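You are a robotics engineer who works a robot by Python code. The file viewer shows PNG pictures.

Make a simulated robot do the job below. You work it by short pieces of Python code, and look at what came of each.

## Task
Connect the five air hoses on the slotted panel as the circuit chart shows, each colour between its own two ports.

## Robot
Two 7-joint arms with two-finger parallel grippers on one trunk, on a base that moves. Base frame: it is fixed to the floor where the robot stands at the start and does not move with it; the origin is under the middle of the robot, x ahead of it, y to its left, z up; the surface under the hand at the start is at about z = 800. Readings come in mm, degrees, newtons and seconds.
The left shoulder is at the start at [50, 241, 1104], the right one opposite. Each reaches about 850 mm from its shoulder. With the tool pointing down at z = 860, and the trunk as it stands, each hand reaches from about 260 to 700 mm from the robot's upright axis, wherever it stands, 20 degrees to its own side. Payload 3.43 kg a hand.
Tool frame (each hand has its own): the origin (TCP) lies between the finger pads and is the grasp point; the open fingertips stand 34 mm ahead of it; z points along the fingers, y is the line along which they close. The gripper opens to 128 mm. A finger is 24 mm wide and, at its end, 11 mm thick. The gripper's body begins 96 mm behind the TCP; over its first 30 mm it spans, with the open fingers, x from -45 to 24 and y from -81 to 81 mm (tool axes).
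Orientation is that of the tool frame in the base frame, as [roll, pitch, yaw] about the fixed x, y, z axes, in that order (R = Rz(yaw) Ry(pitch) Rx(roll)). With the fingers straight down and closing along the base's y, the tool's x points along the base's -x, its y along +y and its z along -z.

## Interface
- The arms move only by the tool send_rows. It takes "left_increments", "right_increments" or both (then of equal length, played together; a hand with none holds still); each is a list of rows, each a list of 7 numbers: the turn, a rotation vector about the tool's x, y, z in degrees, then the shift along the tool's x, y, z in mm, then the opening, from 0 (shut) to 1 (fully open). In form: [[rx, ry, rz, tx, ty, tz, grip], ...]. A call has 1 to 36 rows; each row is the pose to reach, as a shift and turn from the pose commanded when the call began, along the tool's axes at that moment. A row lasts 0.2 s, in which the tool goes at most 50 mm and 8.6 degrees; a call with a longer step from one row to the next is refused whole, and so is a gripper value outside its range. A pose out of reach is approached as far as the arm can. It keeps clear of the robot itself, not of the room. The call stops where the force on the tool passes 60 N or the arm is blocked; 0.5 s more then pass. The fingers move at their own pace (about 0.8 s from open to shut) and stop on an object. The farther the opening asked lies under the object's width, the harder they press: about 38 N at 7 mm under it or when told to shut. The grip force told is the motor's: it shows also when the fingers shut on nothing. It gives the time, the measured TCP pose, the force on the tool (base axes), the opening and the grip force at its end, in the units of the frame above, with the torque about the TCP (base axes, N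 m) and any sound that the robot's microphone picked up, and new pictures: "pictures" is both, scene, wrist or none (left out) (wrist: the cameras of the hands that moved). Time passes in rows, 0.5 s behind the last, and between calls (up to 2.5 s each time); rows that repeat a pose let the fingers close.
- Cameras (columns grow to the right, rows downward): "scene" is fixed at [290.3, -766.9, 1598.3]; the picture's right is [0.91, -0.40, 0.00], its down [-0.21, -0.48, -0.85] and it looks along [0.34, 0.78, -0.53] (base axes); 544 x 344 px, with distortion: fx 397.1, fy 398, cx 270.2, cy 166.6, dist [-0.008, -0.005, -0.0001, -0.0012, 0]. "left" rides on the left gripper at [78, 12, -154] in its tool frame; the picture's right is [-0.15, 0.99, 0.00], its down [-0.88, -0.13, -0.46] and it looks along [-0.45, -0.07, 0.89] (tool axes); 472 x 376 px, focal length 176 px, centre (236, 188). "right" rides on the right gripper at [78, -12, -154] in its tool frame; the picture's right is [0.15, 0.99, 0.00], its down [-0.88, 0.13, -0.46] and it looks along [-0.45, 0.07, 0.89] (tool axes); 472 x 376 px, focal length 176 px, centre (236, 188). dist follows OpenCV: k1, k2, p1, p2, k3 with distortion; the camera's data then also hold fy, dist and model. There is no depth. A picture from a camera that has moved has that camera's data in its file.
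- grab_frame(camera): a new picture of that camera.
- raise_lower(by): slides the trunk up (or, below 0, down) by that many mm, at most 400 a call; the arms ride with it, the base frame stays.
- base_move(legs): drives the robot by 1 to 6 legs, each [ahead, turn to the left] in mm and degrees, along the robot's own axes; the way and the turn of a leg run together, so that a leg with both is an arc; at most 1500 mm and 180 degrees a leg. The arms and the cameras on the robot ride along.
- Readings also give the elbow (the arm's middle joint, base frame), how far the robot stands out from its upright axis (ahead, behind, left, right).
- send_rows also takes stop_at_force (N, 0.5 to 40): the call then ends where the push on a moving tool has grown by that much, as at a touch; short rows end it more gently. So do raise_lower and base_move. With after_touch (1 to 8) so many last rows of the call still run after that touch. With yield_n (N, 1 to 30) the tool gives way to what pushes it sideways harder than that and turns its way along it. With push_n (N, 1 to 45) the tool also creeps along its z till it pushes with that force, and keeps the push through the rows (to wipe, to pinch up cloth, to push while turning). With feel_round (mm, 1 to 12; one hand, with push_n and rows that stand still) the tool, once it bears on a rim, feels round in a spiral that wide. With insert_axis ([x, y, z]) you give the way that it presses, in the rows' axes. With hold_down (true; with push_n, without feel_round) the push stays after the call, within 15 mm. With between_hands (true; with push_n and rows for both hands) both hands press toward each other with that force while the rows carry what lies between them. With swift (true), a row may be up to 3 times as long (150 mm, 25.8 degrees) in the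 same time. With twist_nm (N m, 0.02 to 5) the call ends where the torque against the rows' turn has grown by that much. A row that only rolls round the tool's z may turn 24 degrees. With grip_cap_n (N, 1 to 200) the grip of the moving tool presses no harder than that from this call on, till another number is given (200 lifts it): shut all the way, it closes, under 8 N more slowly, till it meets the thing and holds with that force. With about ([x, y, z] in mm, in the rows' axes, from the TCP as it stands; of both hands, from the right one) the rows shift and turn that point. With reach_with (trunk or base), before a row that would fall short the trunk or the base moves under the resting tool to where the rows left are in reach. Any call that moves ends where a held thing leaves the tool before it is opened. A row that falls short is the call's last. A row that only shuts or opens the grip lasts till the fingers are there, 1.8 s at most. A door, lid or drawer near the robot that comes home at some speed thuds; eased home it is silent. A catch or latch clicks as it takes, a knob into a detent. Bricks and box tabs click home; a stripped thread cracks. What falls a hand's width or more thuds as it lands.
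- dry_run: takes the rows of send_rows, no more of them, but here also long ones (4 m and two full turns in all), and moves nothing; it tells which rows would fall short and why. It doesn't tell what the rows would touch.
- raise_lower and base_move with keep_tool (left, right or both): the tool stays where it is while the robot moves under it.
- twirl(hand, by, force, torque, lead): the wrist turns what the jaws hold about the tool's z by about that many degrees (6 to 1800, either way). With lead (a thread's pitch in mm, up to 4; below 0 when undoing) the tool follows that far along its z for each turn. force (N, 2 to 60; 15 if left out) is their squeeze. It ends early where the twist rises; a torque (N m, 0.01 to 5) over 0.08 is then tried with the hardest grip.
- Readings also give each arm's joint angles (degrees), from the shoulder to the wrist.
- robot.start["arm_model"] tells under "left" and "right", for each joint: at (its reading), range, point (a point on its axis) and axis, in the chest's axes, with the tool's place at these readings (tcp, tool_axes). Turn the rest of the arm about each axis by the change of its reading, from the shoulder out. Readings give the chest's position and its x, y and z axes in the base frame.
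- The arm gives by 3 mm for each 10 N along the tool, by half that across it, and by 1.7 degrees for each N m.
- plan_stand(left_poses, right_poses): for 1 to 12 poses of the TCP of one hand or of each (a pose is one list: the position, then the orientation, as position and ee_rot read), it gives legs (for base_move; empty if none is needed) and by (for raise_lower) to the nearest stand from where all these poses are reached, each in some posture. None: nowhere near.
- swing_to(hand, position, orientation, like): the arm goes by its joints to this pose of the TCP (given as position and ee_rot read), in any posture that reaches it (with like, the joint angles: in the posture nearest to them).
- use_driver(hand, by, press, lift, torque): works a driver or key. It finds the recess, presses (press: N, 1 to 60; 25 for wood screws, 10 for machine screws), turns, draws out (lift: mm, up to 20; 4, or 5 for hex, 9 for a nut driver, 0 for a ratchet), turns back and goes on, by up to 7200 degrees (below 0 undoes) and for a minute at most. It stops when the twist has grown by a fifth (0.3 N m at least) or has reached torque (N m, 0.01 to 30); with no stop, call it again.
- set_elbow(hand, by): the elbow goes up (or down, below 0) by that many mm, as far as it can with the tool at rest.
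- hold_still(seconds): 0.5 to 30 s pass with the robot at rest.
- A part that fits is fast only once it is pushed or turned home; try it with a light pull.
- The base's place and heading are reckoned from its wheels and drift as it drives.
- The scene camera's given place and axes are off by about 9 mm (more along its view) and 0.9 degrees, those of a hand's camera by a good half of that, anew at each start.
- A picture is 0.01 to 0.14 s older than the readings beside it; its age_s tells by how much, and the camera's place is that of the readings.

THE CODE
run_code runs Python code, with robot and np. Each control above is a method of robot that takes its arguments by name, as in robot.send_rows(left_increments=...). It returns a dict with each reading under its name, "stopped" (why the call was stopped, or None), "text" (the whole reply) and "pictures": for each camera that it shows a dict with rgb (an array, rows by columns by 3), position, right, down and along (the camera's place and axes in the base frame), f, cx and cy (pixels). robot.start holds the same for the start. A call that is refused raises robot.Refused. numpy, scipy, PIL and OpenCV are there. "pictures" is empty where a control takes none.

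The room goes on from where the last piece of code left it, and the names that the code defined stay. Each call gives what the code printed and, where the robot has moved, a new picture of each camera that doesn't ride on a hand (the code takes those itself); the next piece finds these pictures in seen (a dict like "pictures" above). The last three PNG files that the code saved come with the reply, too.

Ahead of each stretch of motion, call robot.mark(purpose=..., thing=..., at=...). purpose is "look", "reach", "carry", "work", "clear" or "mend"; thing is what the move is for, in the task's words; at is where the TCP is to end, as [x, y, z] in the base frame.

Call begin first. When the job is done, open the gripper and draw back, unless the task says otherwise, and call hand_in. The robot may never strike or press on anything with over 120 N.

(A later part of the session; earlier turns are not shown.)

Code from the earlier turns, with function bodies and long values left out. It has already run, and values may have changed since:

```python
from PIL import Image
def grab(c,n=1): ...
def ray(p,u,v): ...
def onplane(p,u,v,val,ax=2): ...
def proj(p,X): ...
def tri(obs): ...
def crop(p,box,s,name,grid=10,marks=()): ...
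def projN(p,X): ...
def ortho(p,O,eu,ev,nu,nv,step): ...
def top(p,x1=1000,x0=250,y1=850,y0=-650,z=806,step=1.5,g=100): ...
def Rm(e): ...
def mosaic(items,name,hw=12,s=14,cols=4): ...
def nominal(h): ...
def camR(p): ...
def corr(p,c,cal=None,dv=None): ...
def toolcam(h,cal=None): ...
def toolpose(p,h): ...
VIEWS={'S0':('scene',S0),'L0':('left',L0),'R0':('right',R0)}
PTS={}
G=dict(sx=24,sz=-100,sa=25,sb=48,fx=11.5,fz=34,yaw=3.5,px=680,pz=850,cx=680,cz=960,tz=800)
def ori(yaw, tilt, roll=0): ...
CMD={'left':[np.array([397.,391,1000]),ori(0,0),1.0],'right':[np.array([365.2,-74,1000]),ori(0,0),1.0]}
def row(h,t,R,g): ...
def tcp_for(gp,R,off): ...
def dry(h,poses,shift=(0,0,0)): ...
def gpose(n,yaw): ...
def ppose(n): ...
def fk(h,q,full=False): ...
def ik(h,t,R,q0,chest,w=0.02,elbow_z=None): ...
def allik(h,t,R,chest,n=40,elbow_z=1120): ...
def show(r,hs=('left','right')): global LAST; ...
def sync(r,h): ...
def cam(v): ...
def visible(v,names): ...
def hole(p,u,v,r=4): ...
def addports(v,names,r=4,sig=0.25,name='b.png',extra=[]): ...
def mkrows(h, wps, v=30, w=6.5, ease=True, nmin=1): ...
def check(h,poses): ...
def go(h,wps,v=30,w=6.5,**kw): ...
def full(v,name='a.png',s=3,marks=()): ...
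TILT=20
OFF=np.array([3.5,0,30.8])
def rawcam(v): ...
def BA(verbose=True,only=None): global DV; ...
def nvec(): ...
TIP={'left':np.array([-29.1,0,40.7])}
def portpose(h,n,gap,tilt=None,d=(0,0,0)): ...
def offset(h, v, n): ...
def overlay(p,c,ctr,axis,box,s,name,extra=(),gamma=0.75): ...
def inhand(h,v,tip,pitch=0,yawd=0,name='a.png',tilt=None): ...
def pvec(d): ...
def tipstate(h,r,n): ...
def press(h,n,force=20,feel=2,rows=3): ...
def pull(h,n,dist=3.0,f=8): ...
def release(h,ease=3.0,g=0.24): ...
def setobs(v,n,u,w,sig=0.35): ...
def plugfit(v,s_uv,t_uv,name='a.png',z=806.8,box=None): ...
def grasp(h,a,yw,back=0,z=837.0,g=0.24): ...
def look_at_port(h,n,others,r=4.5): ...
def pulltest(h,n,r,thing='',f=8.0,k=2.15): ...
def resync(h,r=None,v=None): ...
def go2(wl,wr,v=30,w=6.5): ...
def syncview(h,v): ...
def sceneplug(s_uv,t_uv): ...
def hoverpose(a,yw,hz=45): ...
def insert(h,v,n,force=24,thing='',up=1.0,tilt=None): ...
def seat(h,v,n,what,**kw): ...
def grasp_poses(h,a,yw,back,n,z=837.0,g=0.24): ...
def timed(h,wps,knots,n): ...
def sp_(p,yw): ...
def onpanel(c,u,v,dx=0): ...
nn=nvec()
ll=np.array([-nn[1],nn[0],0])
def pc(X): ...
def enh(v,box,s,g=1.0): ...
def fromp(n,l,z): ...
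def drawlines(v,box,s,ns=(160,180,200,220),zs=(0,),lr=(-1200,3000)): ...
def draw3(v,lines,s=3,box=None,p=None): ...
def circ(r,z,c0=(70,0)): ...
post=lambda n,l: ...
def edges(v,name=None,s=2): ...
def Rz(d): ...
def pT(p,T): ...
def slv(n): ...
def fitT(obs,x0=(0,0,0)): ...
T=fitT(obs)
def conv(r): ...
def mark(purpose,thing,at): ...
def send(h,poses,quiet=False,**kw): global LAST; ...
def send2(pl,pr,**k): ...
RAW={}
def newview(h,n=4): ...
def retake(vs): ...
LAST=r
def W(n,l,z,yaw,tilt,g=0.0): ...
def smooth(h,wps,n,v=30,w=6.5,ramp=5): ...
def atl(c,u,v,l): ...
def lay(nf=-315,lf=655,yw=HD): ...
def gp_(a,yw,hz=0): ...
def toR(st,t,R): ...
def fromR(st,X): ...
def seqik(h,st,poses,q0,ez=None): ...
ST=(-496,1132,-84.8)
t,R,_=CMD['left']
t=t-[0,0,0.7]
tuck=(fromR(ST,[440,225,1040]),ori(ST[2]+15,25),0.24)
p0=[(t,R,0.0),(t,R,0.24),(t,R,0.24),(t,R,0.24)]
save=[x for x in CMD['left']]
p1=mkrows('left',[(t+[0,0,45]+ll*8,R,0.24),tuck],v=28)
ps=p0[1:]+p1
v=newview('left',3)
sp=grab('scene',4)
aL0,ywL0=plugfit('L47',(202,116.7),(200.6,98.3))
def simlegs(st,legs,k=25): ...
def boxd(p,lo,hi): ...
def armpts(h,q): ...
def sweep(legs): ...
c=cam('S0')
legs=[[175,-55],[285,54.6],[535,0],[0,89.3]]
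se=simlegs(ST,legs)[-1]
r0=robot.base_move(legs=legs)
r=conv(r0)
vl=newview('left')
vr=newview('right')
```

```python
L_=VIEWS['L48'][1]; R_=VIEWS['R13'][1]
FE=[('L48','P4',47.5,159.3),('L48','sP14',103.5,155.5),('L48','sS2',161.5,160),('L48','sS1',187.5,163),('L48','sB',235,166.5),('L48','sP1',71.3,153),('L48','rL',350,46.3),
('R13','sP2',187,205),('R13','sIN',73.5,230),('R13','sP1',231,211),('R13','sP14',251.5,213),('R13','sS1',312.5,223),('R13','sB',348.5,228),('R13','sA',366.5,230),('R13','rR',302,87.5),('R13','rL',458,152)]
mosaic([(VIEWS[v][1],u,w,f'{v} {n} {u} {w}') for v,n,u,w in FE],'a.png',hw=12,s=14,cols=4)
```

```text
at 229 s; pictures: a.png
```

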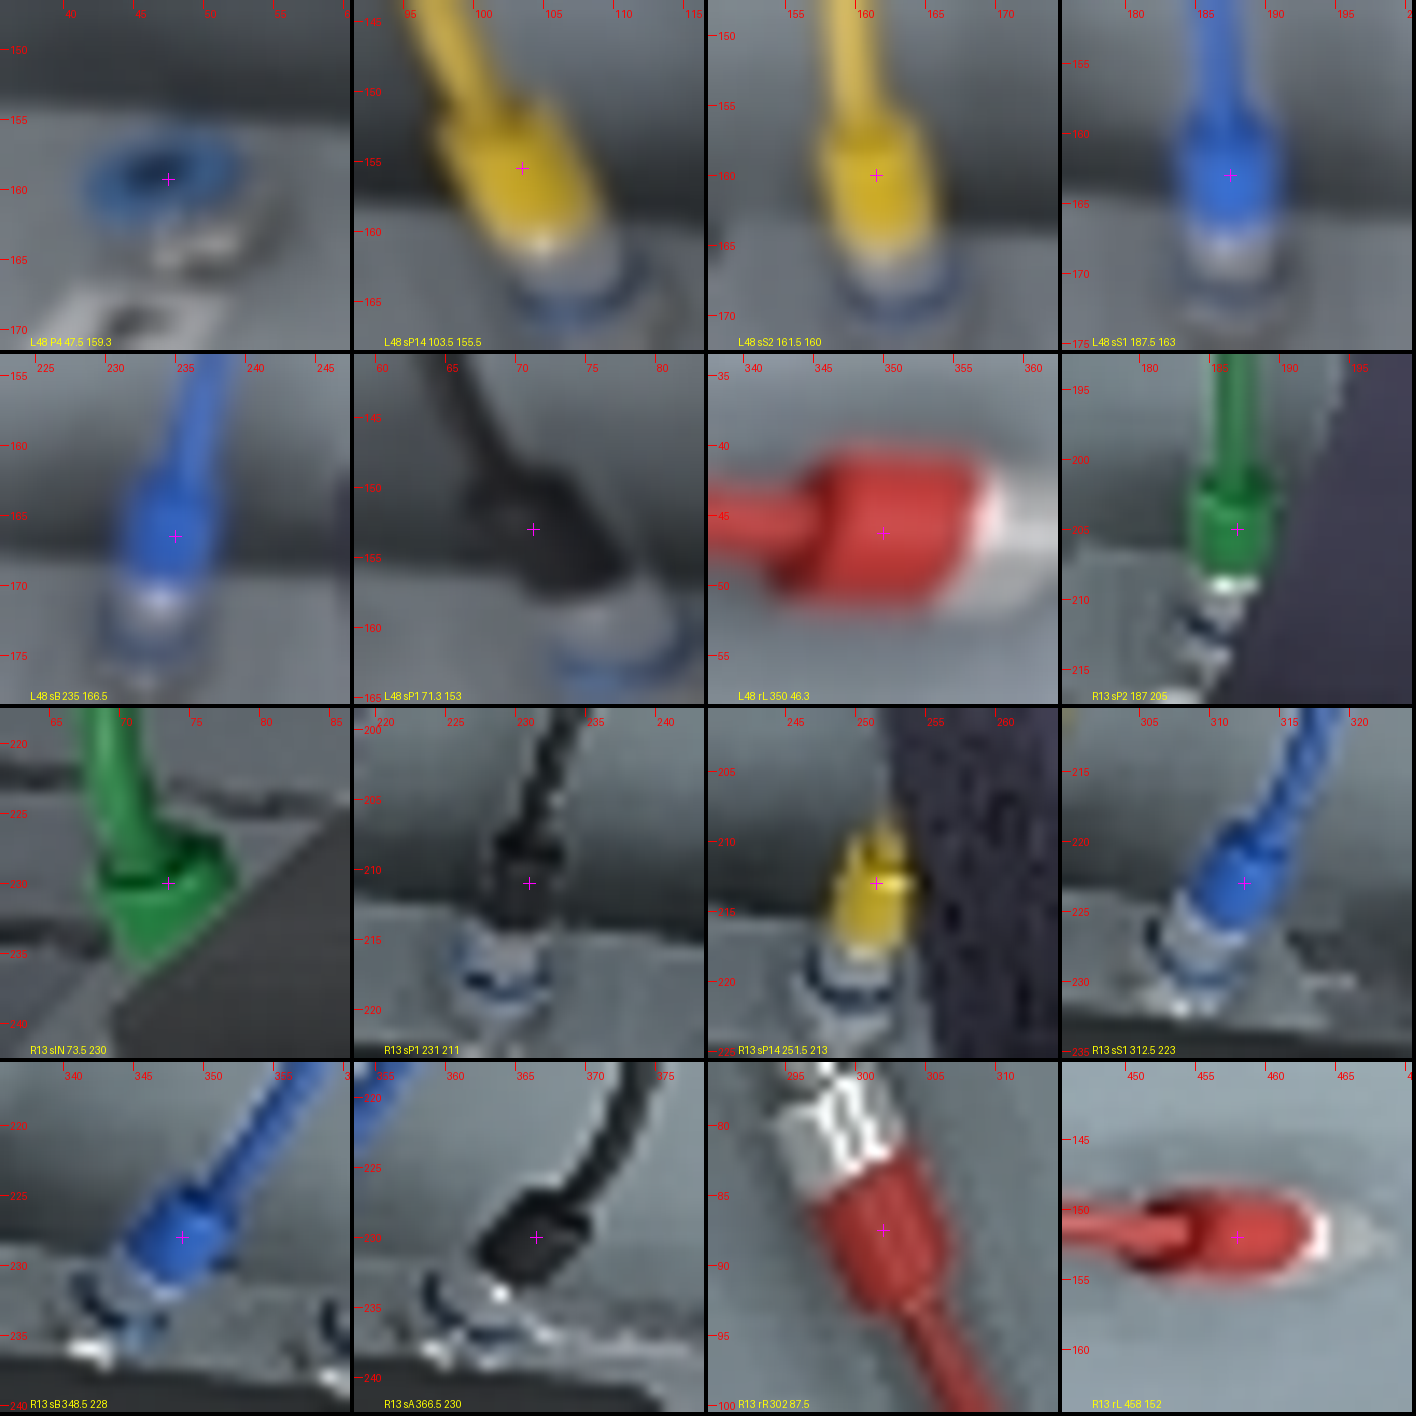

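```python
Told=T.copy()
for v in('L48','R13'): VIEWS[v]=(VIEWS[v][0],RAW[v])
obs=[('L48',PTS['P4'],46.7,158.6),('L48',slv('P14'),102.9,155.4),('L48',slv('S2'),161.3,160.4),('L48',slv('S1'),187.3,162.5),('L48',slv('B'),234.6,165.7),('L48',slv('P1'),71.7,153.2),
('R13',slv('P2'),186.7,204.6),('R13',slv('P1'),230.6,210.7),('R13',slv('P14'),251.2,213.4),('R13',slv('S1'),312.3,222.6),('R13',slv('B'),348.2,228.0),('R13',slv('A'),366.3,230.0)]
T=fitT(obs,Told); fitT(obs[:6],Told); fitT(obs[6:],Told)
retake(['L48','R13'])
r=conv(r0); show(r)
for h,v in(('left','L48'),('right','R13')):
    sync(r,h); resync(h,r,v)
ST=(*pc(Rz(T[2])@np.array([*r0['robot x, y, heading'][:2],0])+[T[0],T[1],0])[:2],r0['robot x, y, heading'][2]+T[2]); print(ST)
aL,ywL=plugfit('L48',(349.5,45.9),(366.5,46.8),'a.png'); print(pc(aL))
aR,ywR=plugfit('R13',(301.9,87.5),(294.7,70.5),'b.png'); print(pc(aR))
```

```text
T [-15.49   2.14  -1.62] res [-0.7  0.1 -0.3  0.1 -0.  -0.3 -0.2 -0.5  0.   0.1 -0.2 -0.1  0.5  0.5  0.2  0.6  0.7  0.9  0.   0.3  0.3  0.1  0.1  0.6]
T [-15.72   1.43  -1.59] res [-0.4  0.2  0.   0.3  0.2 -0.2  0.  -0.3  0.2  0.2  0.1  0.1]
T [-13.45   2.53  -1.53] res [-0.  -0.2 -0.2  0.1  0.4  0.4 -0.2 -0.2  0.2 -0.3 -0.1  0.2]
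t 228.5 stopped None
  left [504.4, 433.7, 1039.2] [-179.8, 25.2, -159.02] F [-0.2, 0.0, -0.5] T [0.03, 0.01, -0.01] open 30.6 0.1 q [111.0, 51.9, -83.9, 122.1, 87.9, -99.8, 83.5] el [280.5, 658.7, 1184.1]
  right [455.8, 113.6, 1039.5] [179.8, 9.8, -174.32] F [-0.8, 0.4, 0.0] T [-0.01, 0.01, -0.01] open 31.0 0.1 q [124.3, 32.0, -93.0, 117.5, -66.9, 89.2, -95.1] el [404.1, -194.7, 1263.3]
(np.float64(-654.0), np.float64(213.0), np.float64(5.681294228411257))
sleeve [406.6 613.7 806.8] len 29.0 yaw 100.5
[-307.  637.  807.]
sleeve [374.1 214.2 806.8] len 32.7 yaw -130.5
[-368.  241.  807.]
at 229 s; pictures: a.png, b.png
```

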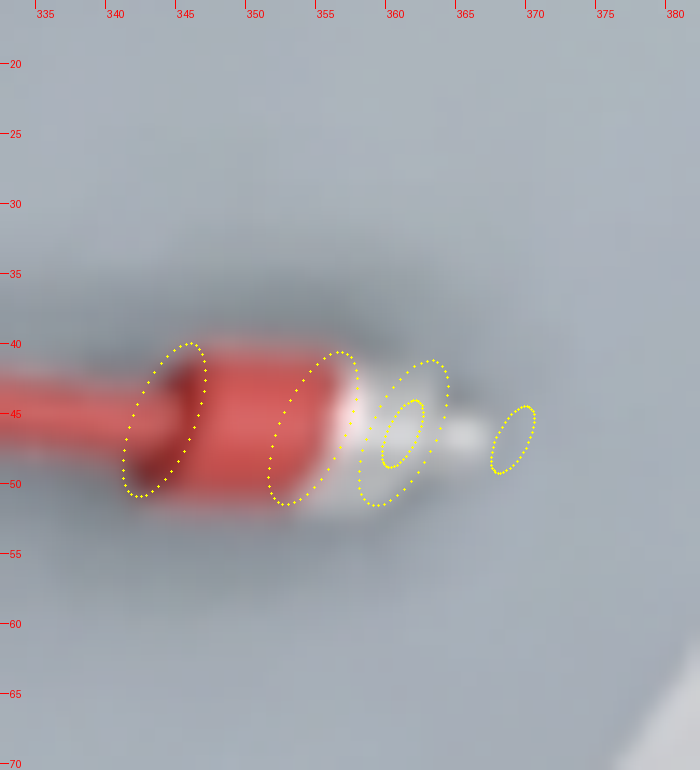

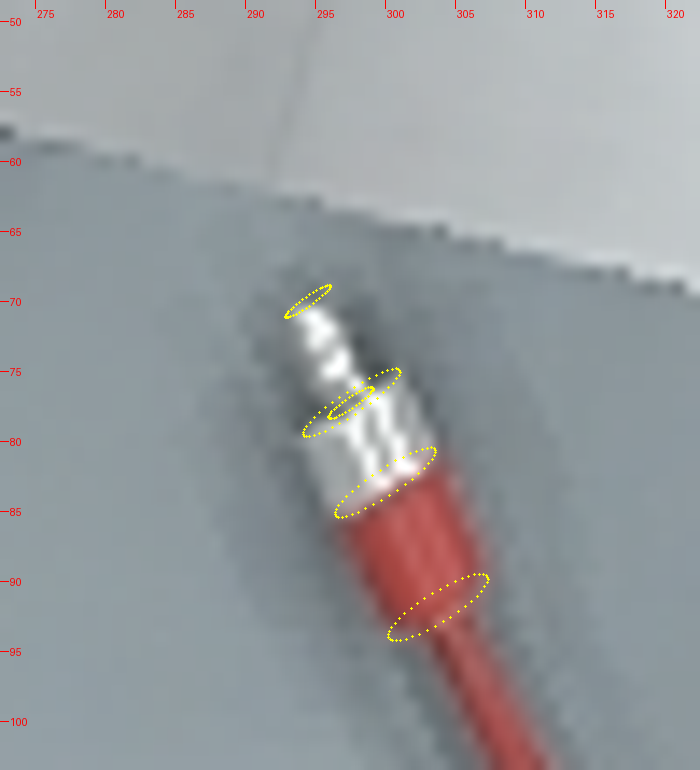

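```python
aL=np.array([406.1,612.5,806.8]); ywL=99.0; aR=np.array([374.5,214.8,806.8]); ywR=-131.5
tL,RL=hoverpose(aL,ywL); tR,RR_=hoverpose(aR,ywR)
mid=lambda h,t,k,dz:(CMD[h][0]*(1-k)+t*k+[0,0,dz])
pl=timed('left',[(mid('left',tL,0.6,20),ori(68,22),0.24),(tL,RL,0.24)],[0,0.6,1],21)
pr=timed('right',[(mid('right',tR,0.5,20),ori(-63,15),0.24),(tR,RR_,0.24)],[0,0.5,1],21)
mark('reach','both plugs of the red hose',tL)
r=send2(pl,pr)
vl=newview('left'); vr=newview('right'); print(vl,vr)
ims=[]
for v,a,yw in((vl,aL,ywL),(vr,aR,ywR)):
    e=np.array([np.cos(np.radians(yw)),np.sin(np.radians(yw)),0]); c=cam(v); print(proj(c,a).round(1),proj(c,a+33.5*e).round(1))
    ims.append(overlay(VIEWS[v][1],c,a,e,(210,135,265,200),14,None))
Wd=Image.new('RGB',(ims[0].width*2,ims[0].height)); Wd.paste(ims[0],(0,0)); Wd.paste(ims[1],(ims[0].width,0)); Wd.save('a.png')
```

```text
t 233.2 stopped None
  left [407.3, 595.9, 882.6] [179.9, 19.9, -80.92] F [0.4, -0.5, 0.4] T [0.02, 0.0, -0.02] open 30.6 0.1 q [95.2, 73.2, -96.5, 123.2, 78.4, -103.9, 142.0] el [193.9, 712.3, 1113.1]
  right [384.8, 226.1, 881.9] [179.8, 20.3, 48.38] F [0.1, -0.3, 0.2] T [-0.01, 0.03, -0.03] open 31.0 0.0 q [120.9, -9.8, -120.3, 92.9, -42.0, 73.9, 35.6] el [419.3, 26.9, 1252.8]
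   left joints allow a turn about the tool's z of : [310.0, -30.0]
   right joints allow a turn about the tool's z of : [30.0, -220.0]
  err [-1.2 -1.5  0.7]
  err [ 0.2 -0.1 -0. ]
L49 R14
[233.6 153.9] [236.7 172.3]
[237.5 148.7] [234.2 167.2]
at 233 s; pictures: scene, a.png
```

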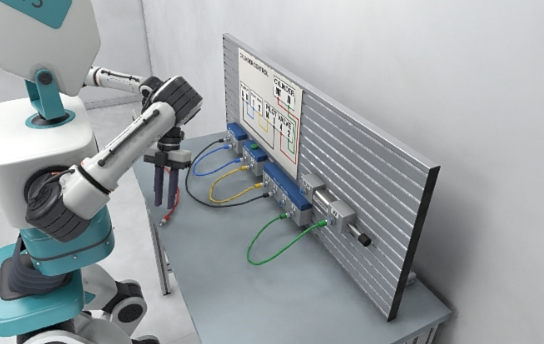

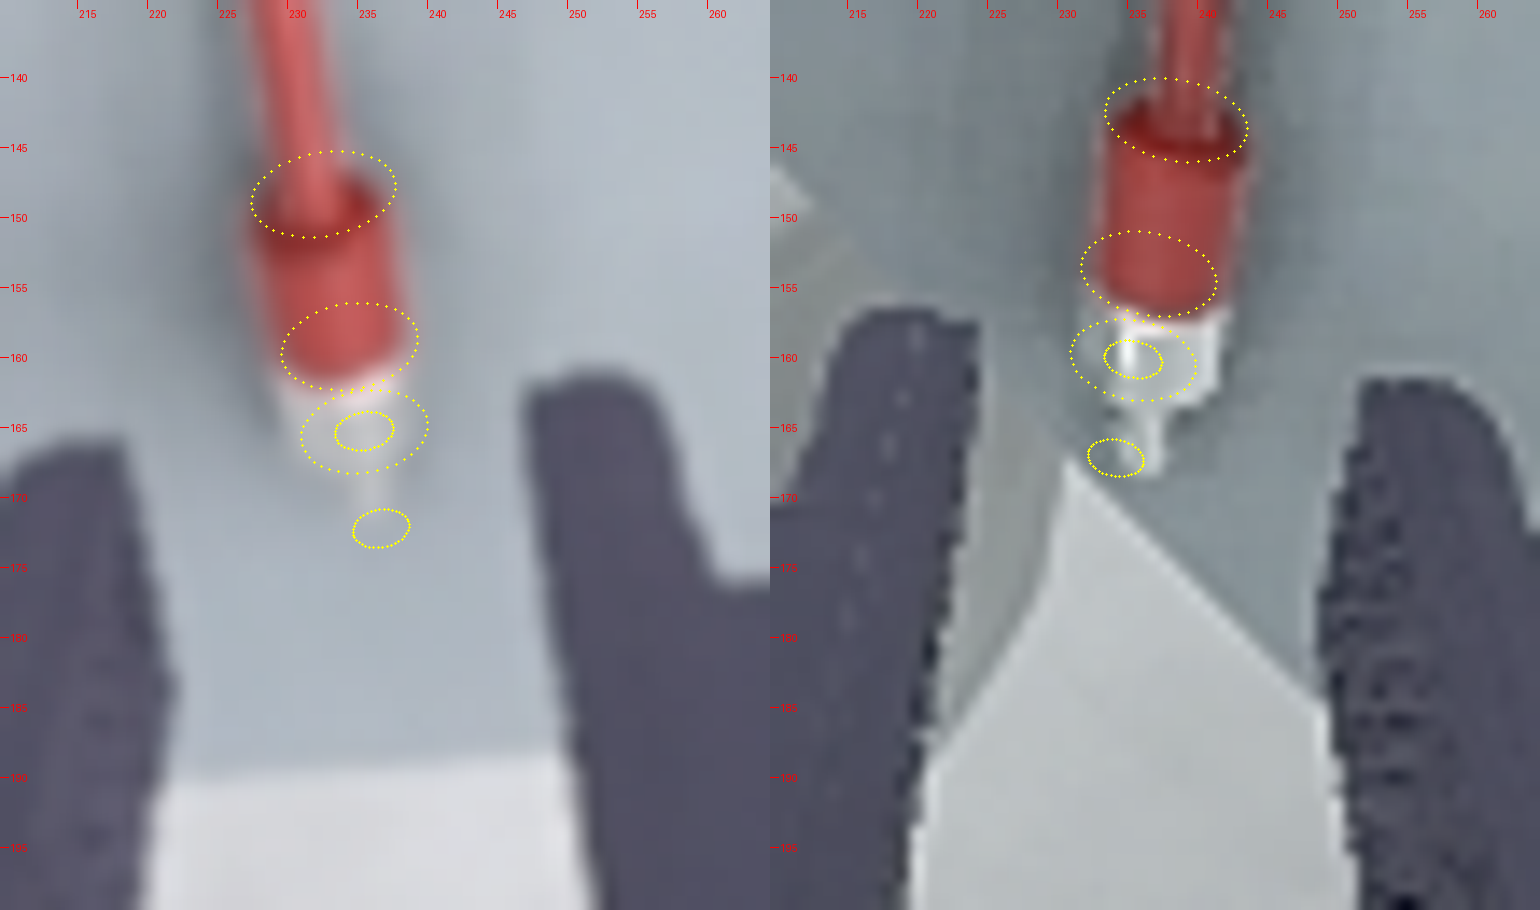

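```python
aL,ywL=plugfit('L49',(232.7,154.2),(235.7,172.4),'a.png'); aR,ywR=plugfit('R14',(238.1,149.3),(236.0,167.8),'b.png')
for h,v in(('left','L49'),('right','R14')):
    print(h,CMD[h][0].round(1),r[h+'_position'],toolpose(VIEWS[v][1],h)[0].round(1))
```

```text
sleeve [407.3 613.  806.8] len 33.2 yaw 98.4
sleeve [374.6 213.5 806.8] len 33.4 yaw -128.3
left [408.5 597.4 881.9] [407.3, 595.9, 882.6] [408.9 597.5 880.7]
right [384.6 226.2 881.9] [384.8, 226.1, 881.9] [383.8 225.1 881.9]
at 233 s; pictures: a.png, b.png
```

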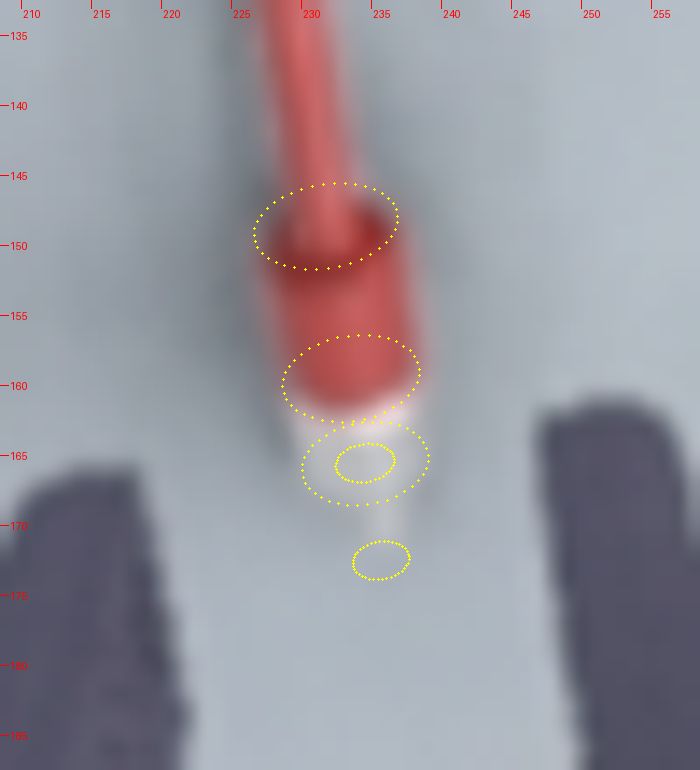

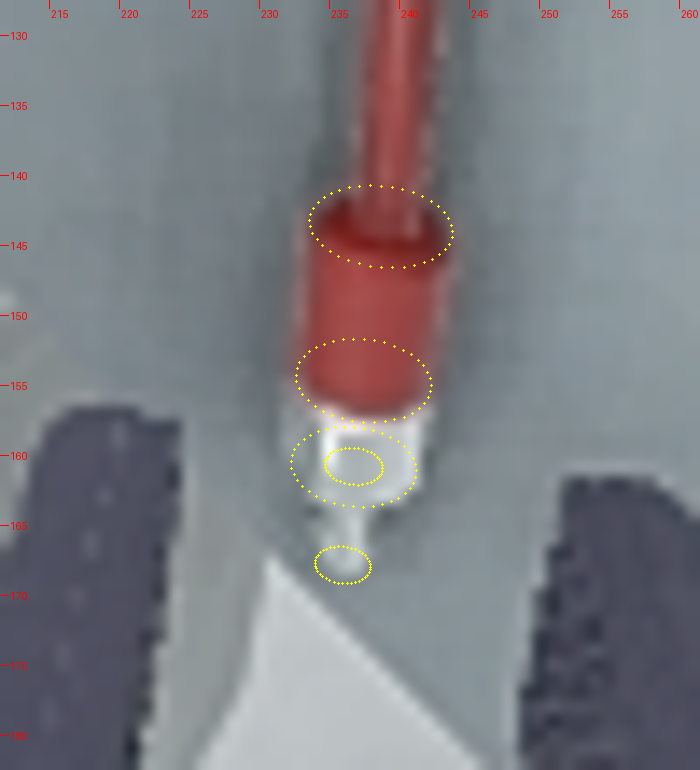

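```python
def camfrom(h,t,R):
    tcm=toolcam(h); q=dict(tcm); q['position']=t+R@tcm['position']
    for k in('right','down','along'): q[k]=R@tcm[k]
    return q
res={}
for h,su,tu in(('left',(232.7,154.2),(235.7,172.4)),('right',(238.1,149.3),(236.0,167.8))):
    c=camfrom(h,CMD[h][0],CMD[h][1]); a=onplane(c,*su,806.8); b=onplane(c,*tu,806.8); res[h]=(a,np.degrees(np.arctan2(b[1]-a[1],b[0]-a[0]))); print(h,a.round(1),res[h][1].round(1))
pl=grasp_poses('left',*res['left'],1.0,5); pr=grasp_poses('right',*res['right'],1.0,5); print(len(pl),len(pr))
mark('reach','both plugs of the red hose',pl[-1][0])
r=send2(pl,pr)
vl=newview('left'); vr=newview('right'); print(vl,vr)
inhand('left',vl,(-29.5,-0.7,40.8),name='a.png'); inhand('right',vr,(-30,0,40.8),name='b.png')
```

```text
left [407.  614.1 806.8] 98.3
right [375.1 215.2 806.8] -128.3
7 7
t 235.2 stopped None
  left [408.9, 605.7, 836.7] [179.8, 20.0, -81.92] F [0.7, 0.0, 0.6] T [-0.03, -0.01, -0.02] open 12.9 37.1 q [91.7, 73.7, -101.8, 121.8, 72.7, -96.8, 141.1] el [193.5, 713.4, 1104.9]
  right [380.0, 221.3, 838.4] [179.9, 20.0, 51.58] F [0.1, -0.1, 0.7] T [0.01, 0.01, 0.0] open 12.3 38.2 q [115.4, -10.9, -122.4, 93.9, -47.8, 70.2, 35.7] el [432.0, 35.7, 1226.5]
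   left_mean force : [0.23, -0.11, 0.17]
   right_mean force : [0.13, -0.2, 0.2]
   left joints allow a turn about the tool's z of : [310.0, -30.0]
   right joints allow a turn about the tool's z of : [40.0, -220.0]
  err [ 0.7 -0.3 -0.3]
  err [-0.2 -0.4  1.4]
L50 R15
at 235 s; pictures: scene, a.png, b.png
```

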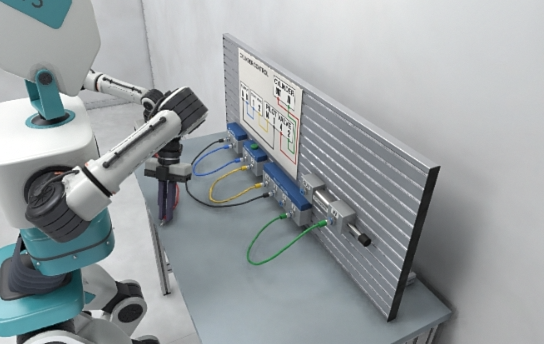

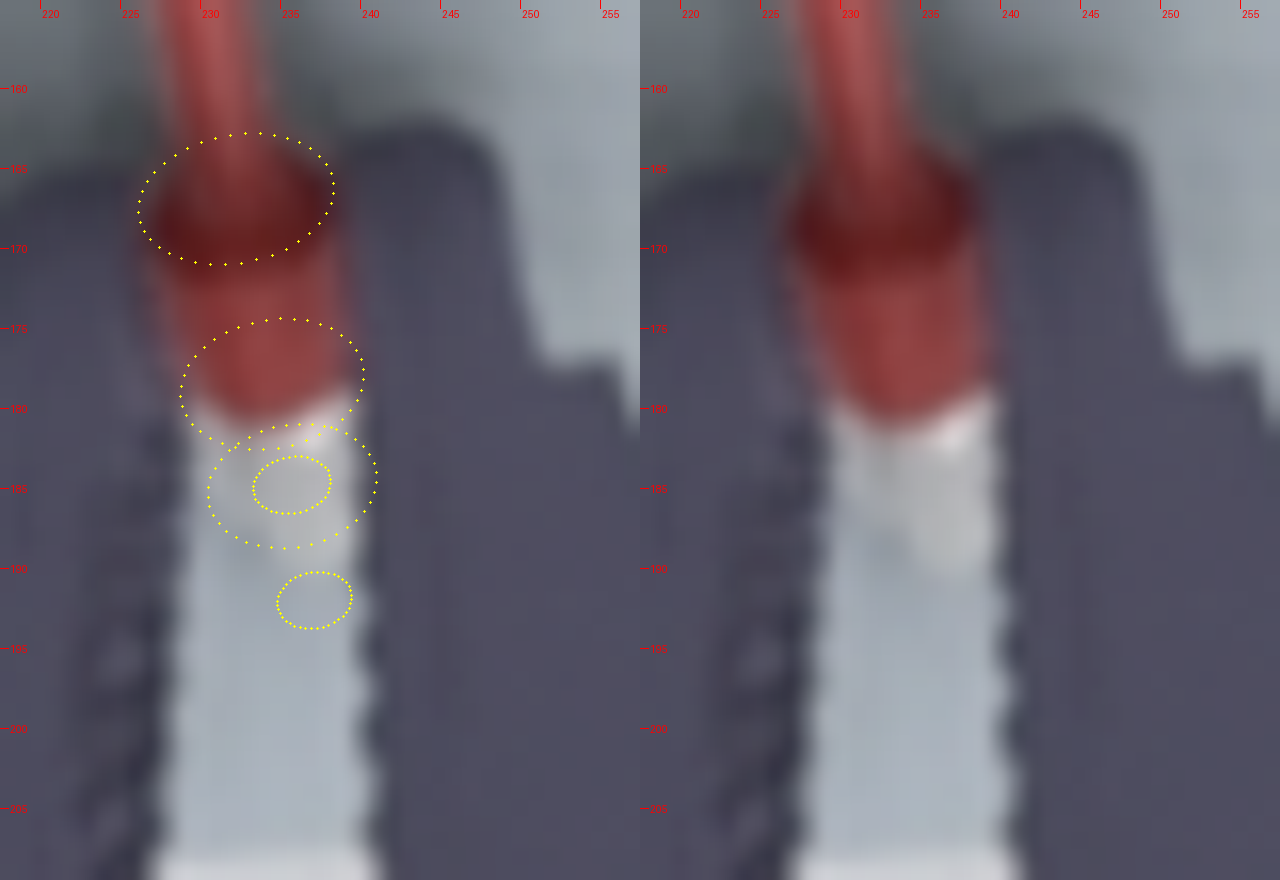

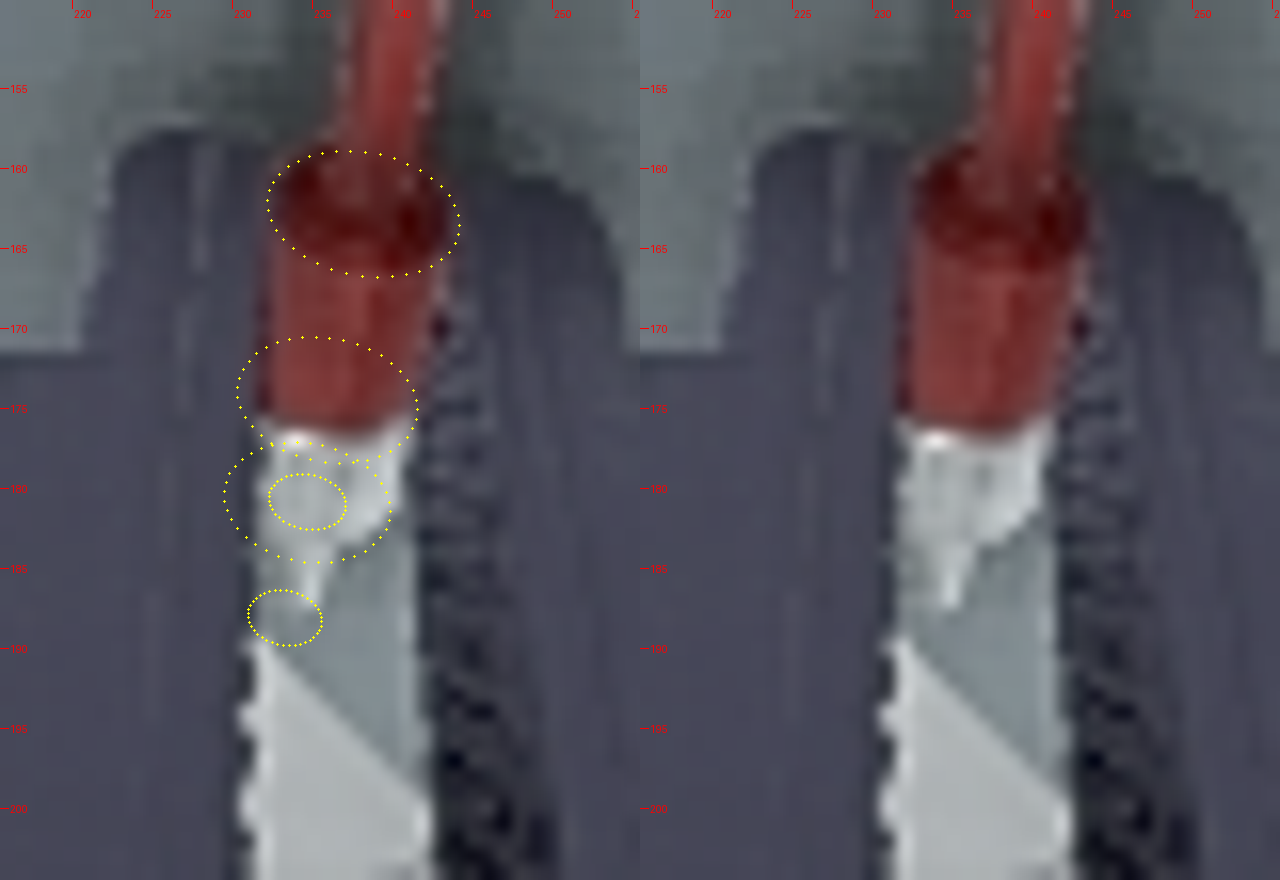

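```python
TIP['left']=np.array([-28.3,-0.7,41.8]); TIP['right']=np.array([-29.0,0.3,41.3])
Y=G['yaw']
S=lambda n,l,z,yw: sp_(fromp(n,l,z),Y+yw)
kn=[0,0.1,0.3,0.5,0.7,0.87,1]
tp,Rp=portpose('left','P4',12,d=(0,0,1.2))
wl=[S(-307,628,840,88),S(-300,522,915,66),S(-285,392,940,47),S(-235,245,930,27),S(-155,122,890,7),(tp,Rp,0)]
wr=[S(-363,236,840,-123),S(-345,142,930,-92),S(-315,42,985,-64),S(-255,-45,1015,-36),S(-180,-74,1015,-10),S(-135,-76,1008,0)]
pl=timed('left',wl,kn,27); pr=timed('right',wr,kn,27)
print('dist',[int(np.linalg.norm(a[0]+a[1]@OFF-b[0]-b[1]@OFF)) for a,b in zip(pl,pr)])
print('cams',[int(np.linalg.norm(a[0]+a[1]@[78,12,-154]-b[0]-b[1]@[78,-12,-154])) for a,b in zip(pl,pr)])
ex=[(tp+nn*s,Rp,0) for s in(12,24,34)]
d=robot.dry_run(left_increments=[row('left',*p) for p in pl+ex],right_increments=[row('right',*p) for p in pr+[pr[-1]]*3]); print(d['text'])
```

```text
dist [398, 397, 396, 394, 392, 390, 387, 383, 379, 374, 369, 363, 356, 348, 341, 332, 322, 309, 291, 270, 251, 238, 233, 231, 230, 231, 232]
cams [153, 148, 143, 137, 133, 130, 129, 130, 132, 136, 140, 145, 151, 158, 167, 176, 185, 190, 193, 196, 200, 210, 222, 230, 239, 247, 251]
left hand would fall short: row 30 (row 30: the arm would meet the robot's body; short by 5.0 mm and 0.0 degrees; no clear posture reaches the last pose from here; it does with the tool turned by [-14.0, -1.0, -5.0] degrees about the base axes; with reach_with the robot looks for a place from which the rows are in reach)
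at 235 s; pictures: scene
```

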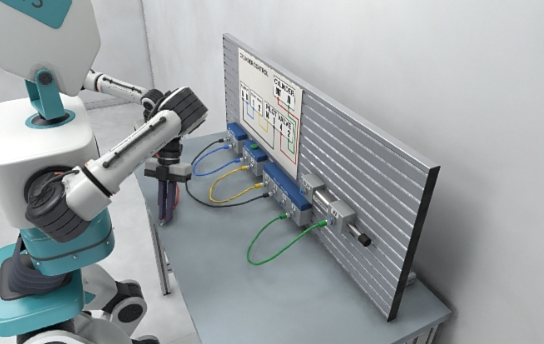

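```python
def plan(nw,lw,zw,ss=(12,24,34,38)):
    wr=[S(-363,236,840,-123),S(-345,142,930,-92),S(-315,42,985,-64),S(-255,-48,1015,-36),S(nw-45,lw+2,zw+7,-10),S(nw,lw,zw,0)]
    pl=timed('left',wl,kn,27); pr=timed('right',wr,kn,27)
    ex=[(tp+nn*s,Rp,0) for s in ss]
    d=robot.dry_run(left_increments=[row('left',*p) for p in pl+ex],right_increments=[row('right',*p) for p in pr+[pr[-1]]*len(ex)]); print(nw,lw,zw,d['text'])
    return pl,pr
for a in [(-135,-110,1015),(-135,-160,1030),(-200,-110,1010)]: plan(*a)
for x in seqik('left',ST,[(p[0],p[1]) for p in pl[::4]]+[(tp,Rp),(tp+nn*34,Rp)],LAST['left_joint angles']): print(x)
```

```text
-135 -110 1015 left hand would fall short: row 30, 31 (row 30: the arm would meet the robot's body; short by 5.0 mm and 0.0 degrees; no clear posture reaches the last pose from here; it does with the tool turned by [-14.0, -1.0, -5.0] degrees about the base axes; with reach_with the robot looks for a place from which the rows are in reach)
-135 -160 1030 left hand would fall short: row 30, 31 (row 30: the arm would meet the robot's body; short by 5.0 mm and 0.0 degrees; no clear posture reaches the last pose from here; it does with the tool turned by [-14.0, -1.0, -5.0] degrees about the base axes; with reach_with the robot looks for a place from which the rows are in reach)
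-200 -110 1010 left hand would fall short: row 30, 31 (row 30: the arm would meet the robot's body; short by 5.0 mm and 0.0 degrees; no clear posture reaches the last pose from here; it does with the tool turned by [-14.0, -1.0, -5.0] degrees about the base axes; with reach_with the robot looks for a place from which the rows are in reach)
([93, 75, -101, 123, 73, -98, 140], np.float64(0.0), [-520, 752, 1104])
([100, 73, -96, 130, 80, -104, 133], np.float64(0.0), [-509, 748, 1119])
([105, 56, -91, 132, 90, -108, 135], np.float64(0.0), [-436, 708, 1152])
([106, 37, -88, 128, 94, -106, 135], np.float64(0.0), [-367, 633, 1177])
([105, 18, -88, 114, 89, -102, 125], np.float64(0.0), [-322, 539, 1181])
([102, -2, -92, 88, 82, -93, 102], np.float64(0.0), [-307, 436, 1165])
([96, -12, -95, 63, 79, -82, 77], np.float64(0.0), [-311, 380, 1134])
([95, -14, -96, 57, 79, -80, 71], np.float64(0.0), [-313, 372, 1126])
([94, -18, -95, 44, 79, -78, 62], np.float64(0.0), [-320, 349, 1119])
at 235 s; pictures: scene
```

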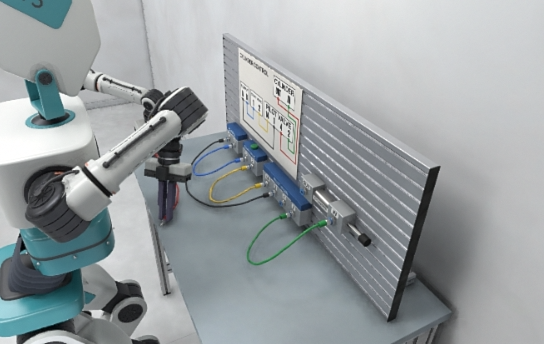

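```python
ROLL={'left':-10.0,'right':0.0}; TL={'left':21.0,'right':21.0}
def portR(h,tilt=None): return ori(G['yaw'],tilt or TL[h],ROLL[h])
def portpose(h,n,gap,tilt=None,d=(0,0,0)):
    R=portR(h,tilt); return PTS[n]-nvec()*gap+np.array(d)-R@TIP[h],R
def insert(h,v,n,force=24,thing='',up=1.0,tilt=None):
    d,tt,Rt=offset(h,v,n)
    CMD[h][0]=tt.copy(); CMD[h][1]=Rt.copy()
    R=portR(h,tilt); base=PTS[n]-R@TIP[h]+[0,0,up]
    mark('work',thing,base+nvec()*13)
    ss=[s for s in (-11,-8,-4.5) if s>-d[0]+1.5]+list(np.linspace(-2,22,11))
    ps=[(base+nvec()*s,R,0) for s in ss]; assert check(h,ps)
    r=send(h,ps,stop_at_force=force); tipstate(h,r,n); return r
def pulltest(h,n,r,thing='',f=8.0,k=2.15):
    t,R,g=CMD[h]; Fin=np.array(r[h+'_contact_force'])@nvec(); dist=(f-Fin)/k
    mark('work',thing,np.array(r[h+'_position']))
    poses=[(t-nvec()*dist*s,R,g) for s in (0.35,0.7,0.9,1,1,1)]
    r=send(h,poses); tipstate(h,r,n); return r
TIP['left']=np.array([-28.6,-0.7,41.5])
tp,Rp=portpose('left','P4',12,d=(0,0,1.2))
def Sr(n,l,z,yw,ro): R=ori(Y+yw,TILT,ro); return (tcp_for(fromp(n,l,z),R,OFF),R,0)
wl=[S(-307,628,840,88),S(-300,522,915,66),Sr(-285,392,940,47,-3),Sr(-235,245,930,27,-6),Sr(-155,122,890,7,-9),(tp,Rp,0)]
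pl,pr=plan(-125,-62,1000)
tq,Rq=portpose('right','OUT',12,d=(0,0,1.2)); print(pc(tq+Rq@OFF),pc(tp+Rp@OFF))
```

```text
-125 -62 1000 every row is in reach
[-98. -14. 974.] [-98.  99. 859.]
at 235 s; pictures: scene
```

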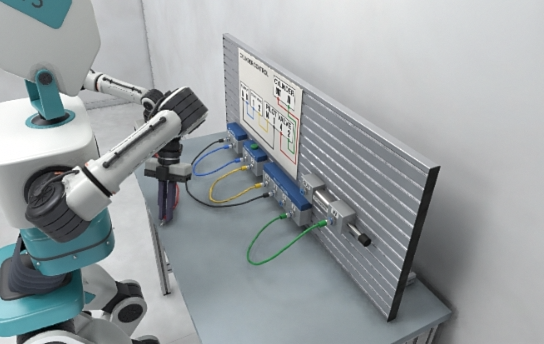

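```python
mark('carry','red hose to pilot valve port 4 and cylinder OUT',tp)
r=send2(pl,pr)
vl=newview('left'); vr=newview('right'); print(vl,vr)
full(vl,'a.png',s=3,marks=[proj(cam(vl),PTS[k]) for k in('P4','OUT')]+[proj(cam(vl),slv(k)) for k in('P1','P2','P14','S2','S1')])
full(vr,'b.png',s=3,marks=[proj(cam(vr),PTS[k]) for k in('P4','OUT')]+[proj(cam(vr),slv(k)) for k in('P1','P2','P14','IN')])
inhand('left',vl,TIP['left'],name='c.png',tilt=21)
```

```text
t 240.9 stopped None
  left [643.9, 96.3, 888.7] [-169.3, 20.6, -172.22] F [0.4, -0.1, -0.6] T [-0.04, 0.01, -0.03] open 12.9 38.0 q [92.0, -4.7, -93.0, 68.6, 75.5, -72.4, 76.3] el [424.7, 396.8, 1113.4]
  right [631.3, -71.3, 1031.1] [-179.9, 19.8, -175.72] F [-0.1, -0.8, -0.1] T [0.02, -0.02, -0.01] open 12.3 37.8 q [123.5, 55.4, -106.8, 102.1, -83.9, 83.6, -133.2] el [349.6, -293.4, 1209.1]
   left joints allow a turn about the tool's z of : [250.0, -100.0]
   right joints allow a turn about the tool's z of : [300.0, -40.0]
  err [-1.8 -0.7  0.3]
  err [ 0.5 -0.1  1. ]
L51 R16
at 241 s; pictures: scene, a.png, b.png, c.png
```

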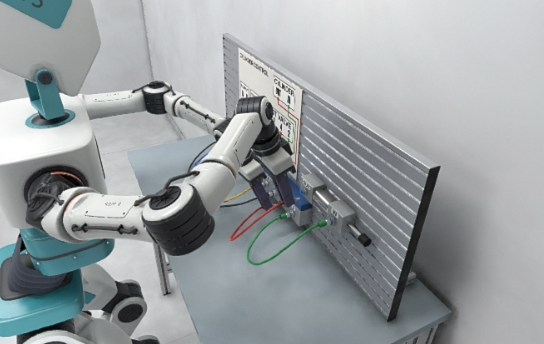

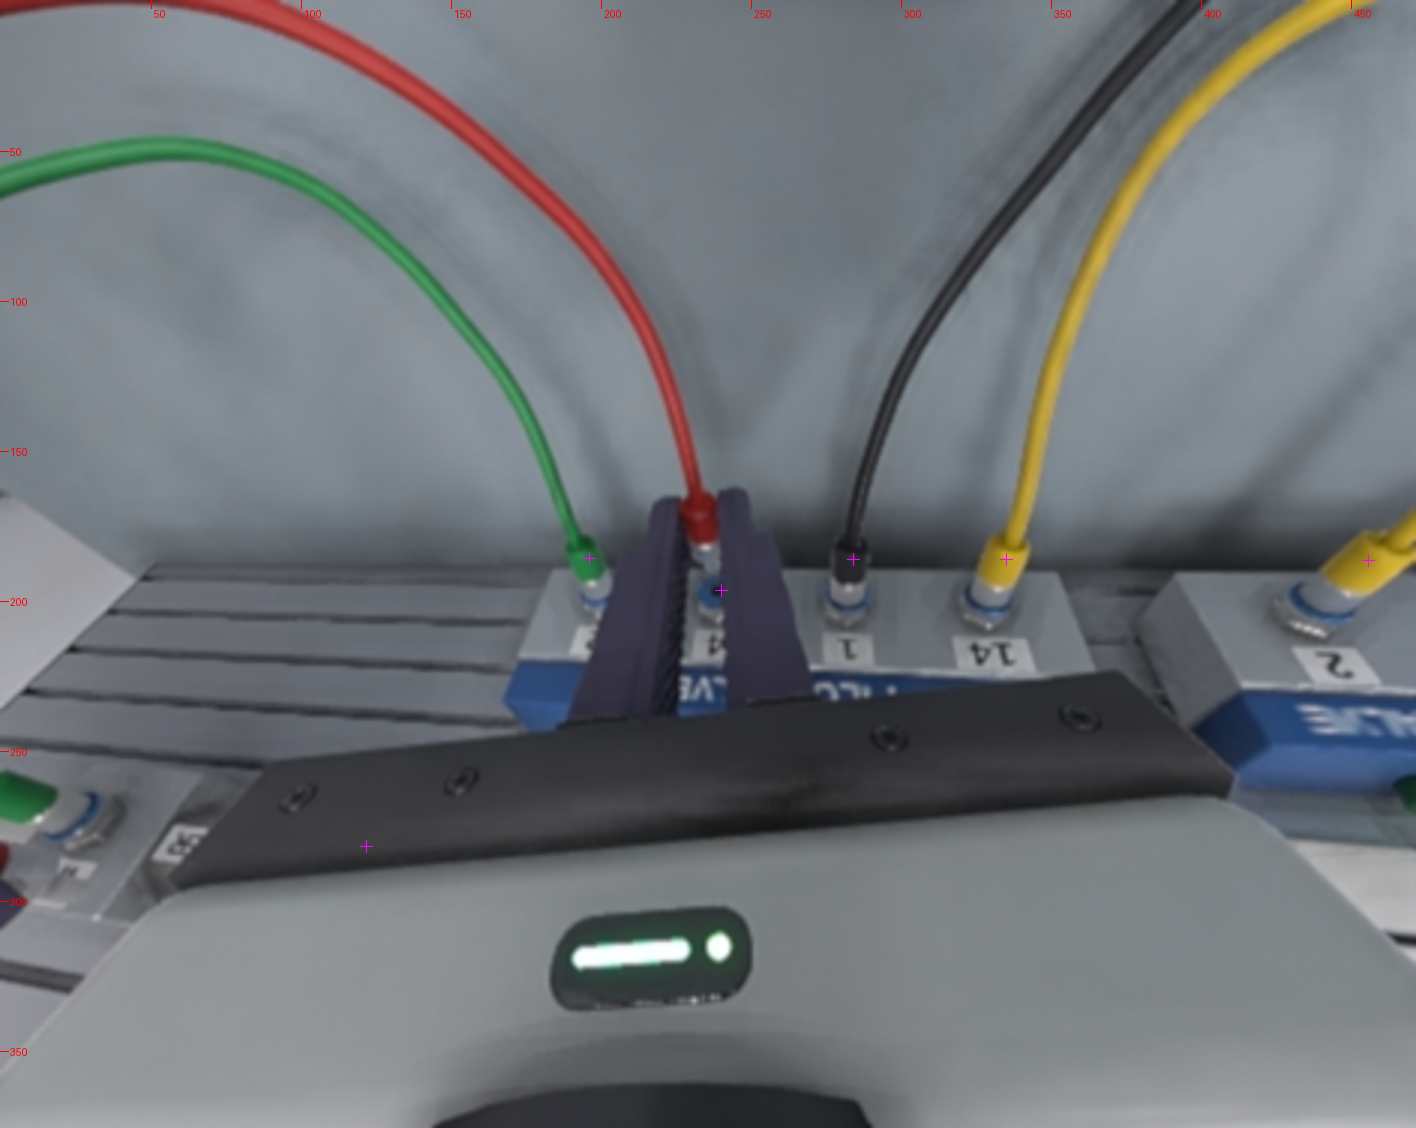

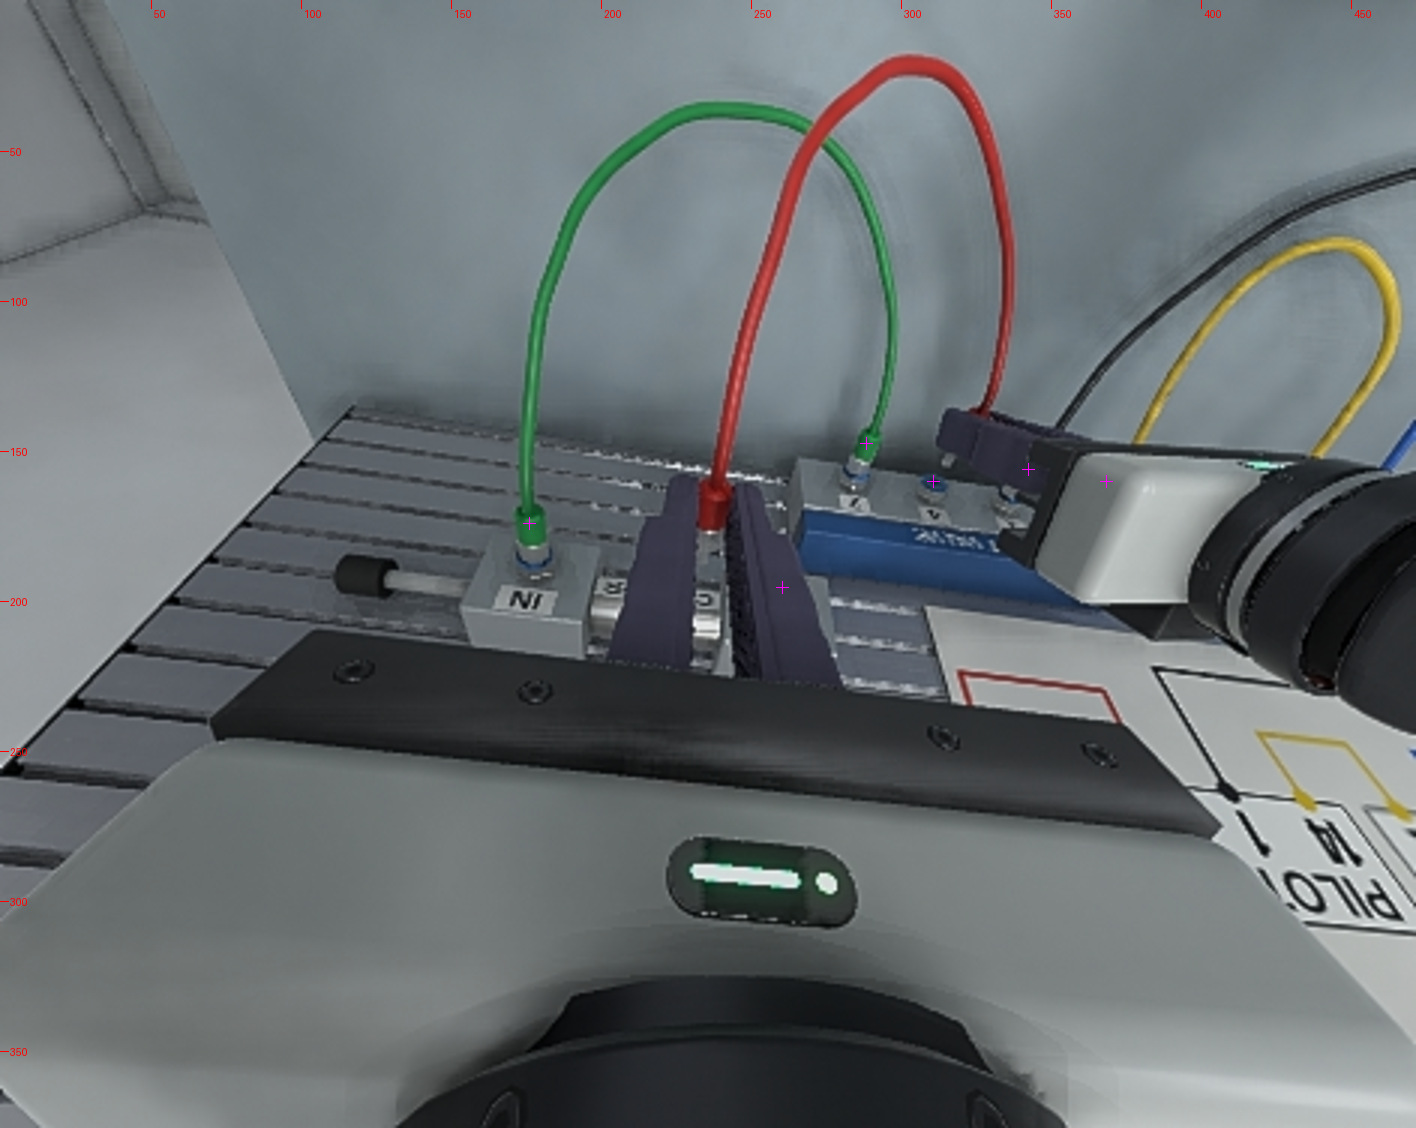

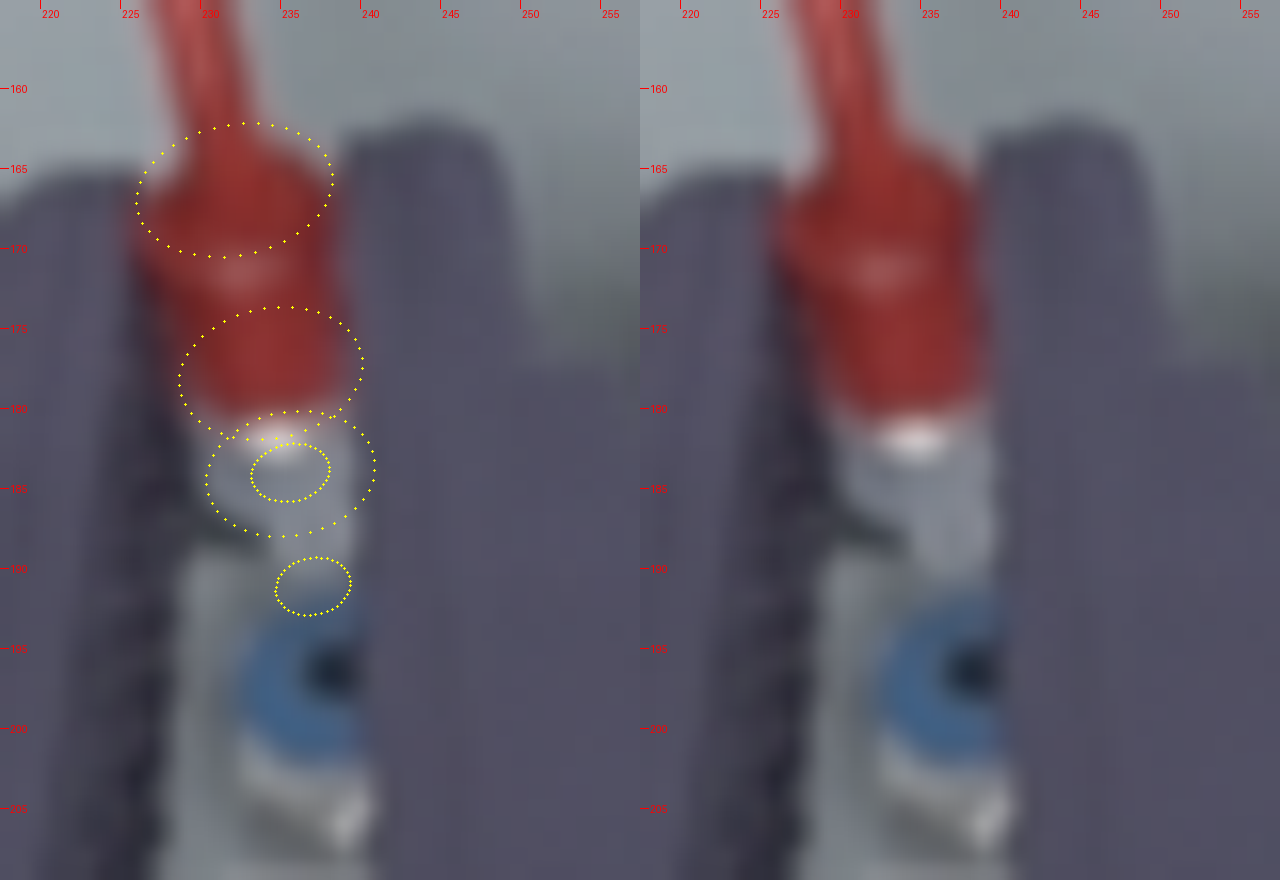

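```python
FE=[('L51','P4',238.2,196.5),('L51','sP2',195,186),('L51','sP1',283,186.5),('L51','sP14',335,187),('L51','sS2',455,187),
('R16','P4',310.7,160),('R16','tip',315.3,153.5),('R16','sP2',289,147.5),('R16','sIN',176.7,174.5),('R16','own',236,180)]
mosaic([(VIEWS[v][1],u,w,f'{v} {n} {u} {w}') for v,n,u,w in FE],'a.png',hw=13,s=13,cols=4)
print(proj(cam('L51'),PTS['P4']),proj(cam('R16'),PTS['P4']),hole(VIEWS['R16'][1],310.7,160,2.5))
d,tt,Rt=offset('left','L51','P4'); print(d,proj(cam('R16'),tt+Rt@TIP['left']))
inhand('right','R16',TIP['right'],name='b.png',tilt=21)
```

```text
[239.99630998 196.22768065] [310.7914835  160.13670683] (np.float64(311.0491189752605), np.float64(160.1306187997675))
[13.78487537  1.86965996 -2.63159466] [313.33035972 155.42847715]
at 241 s; pictures: a.png, b.png
```

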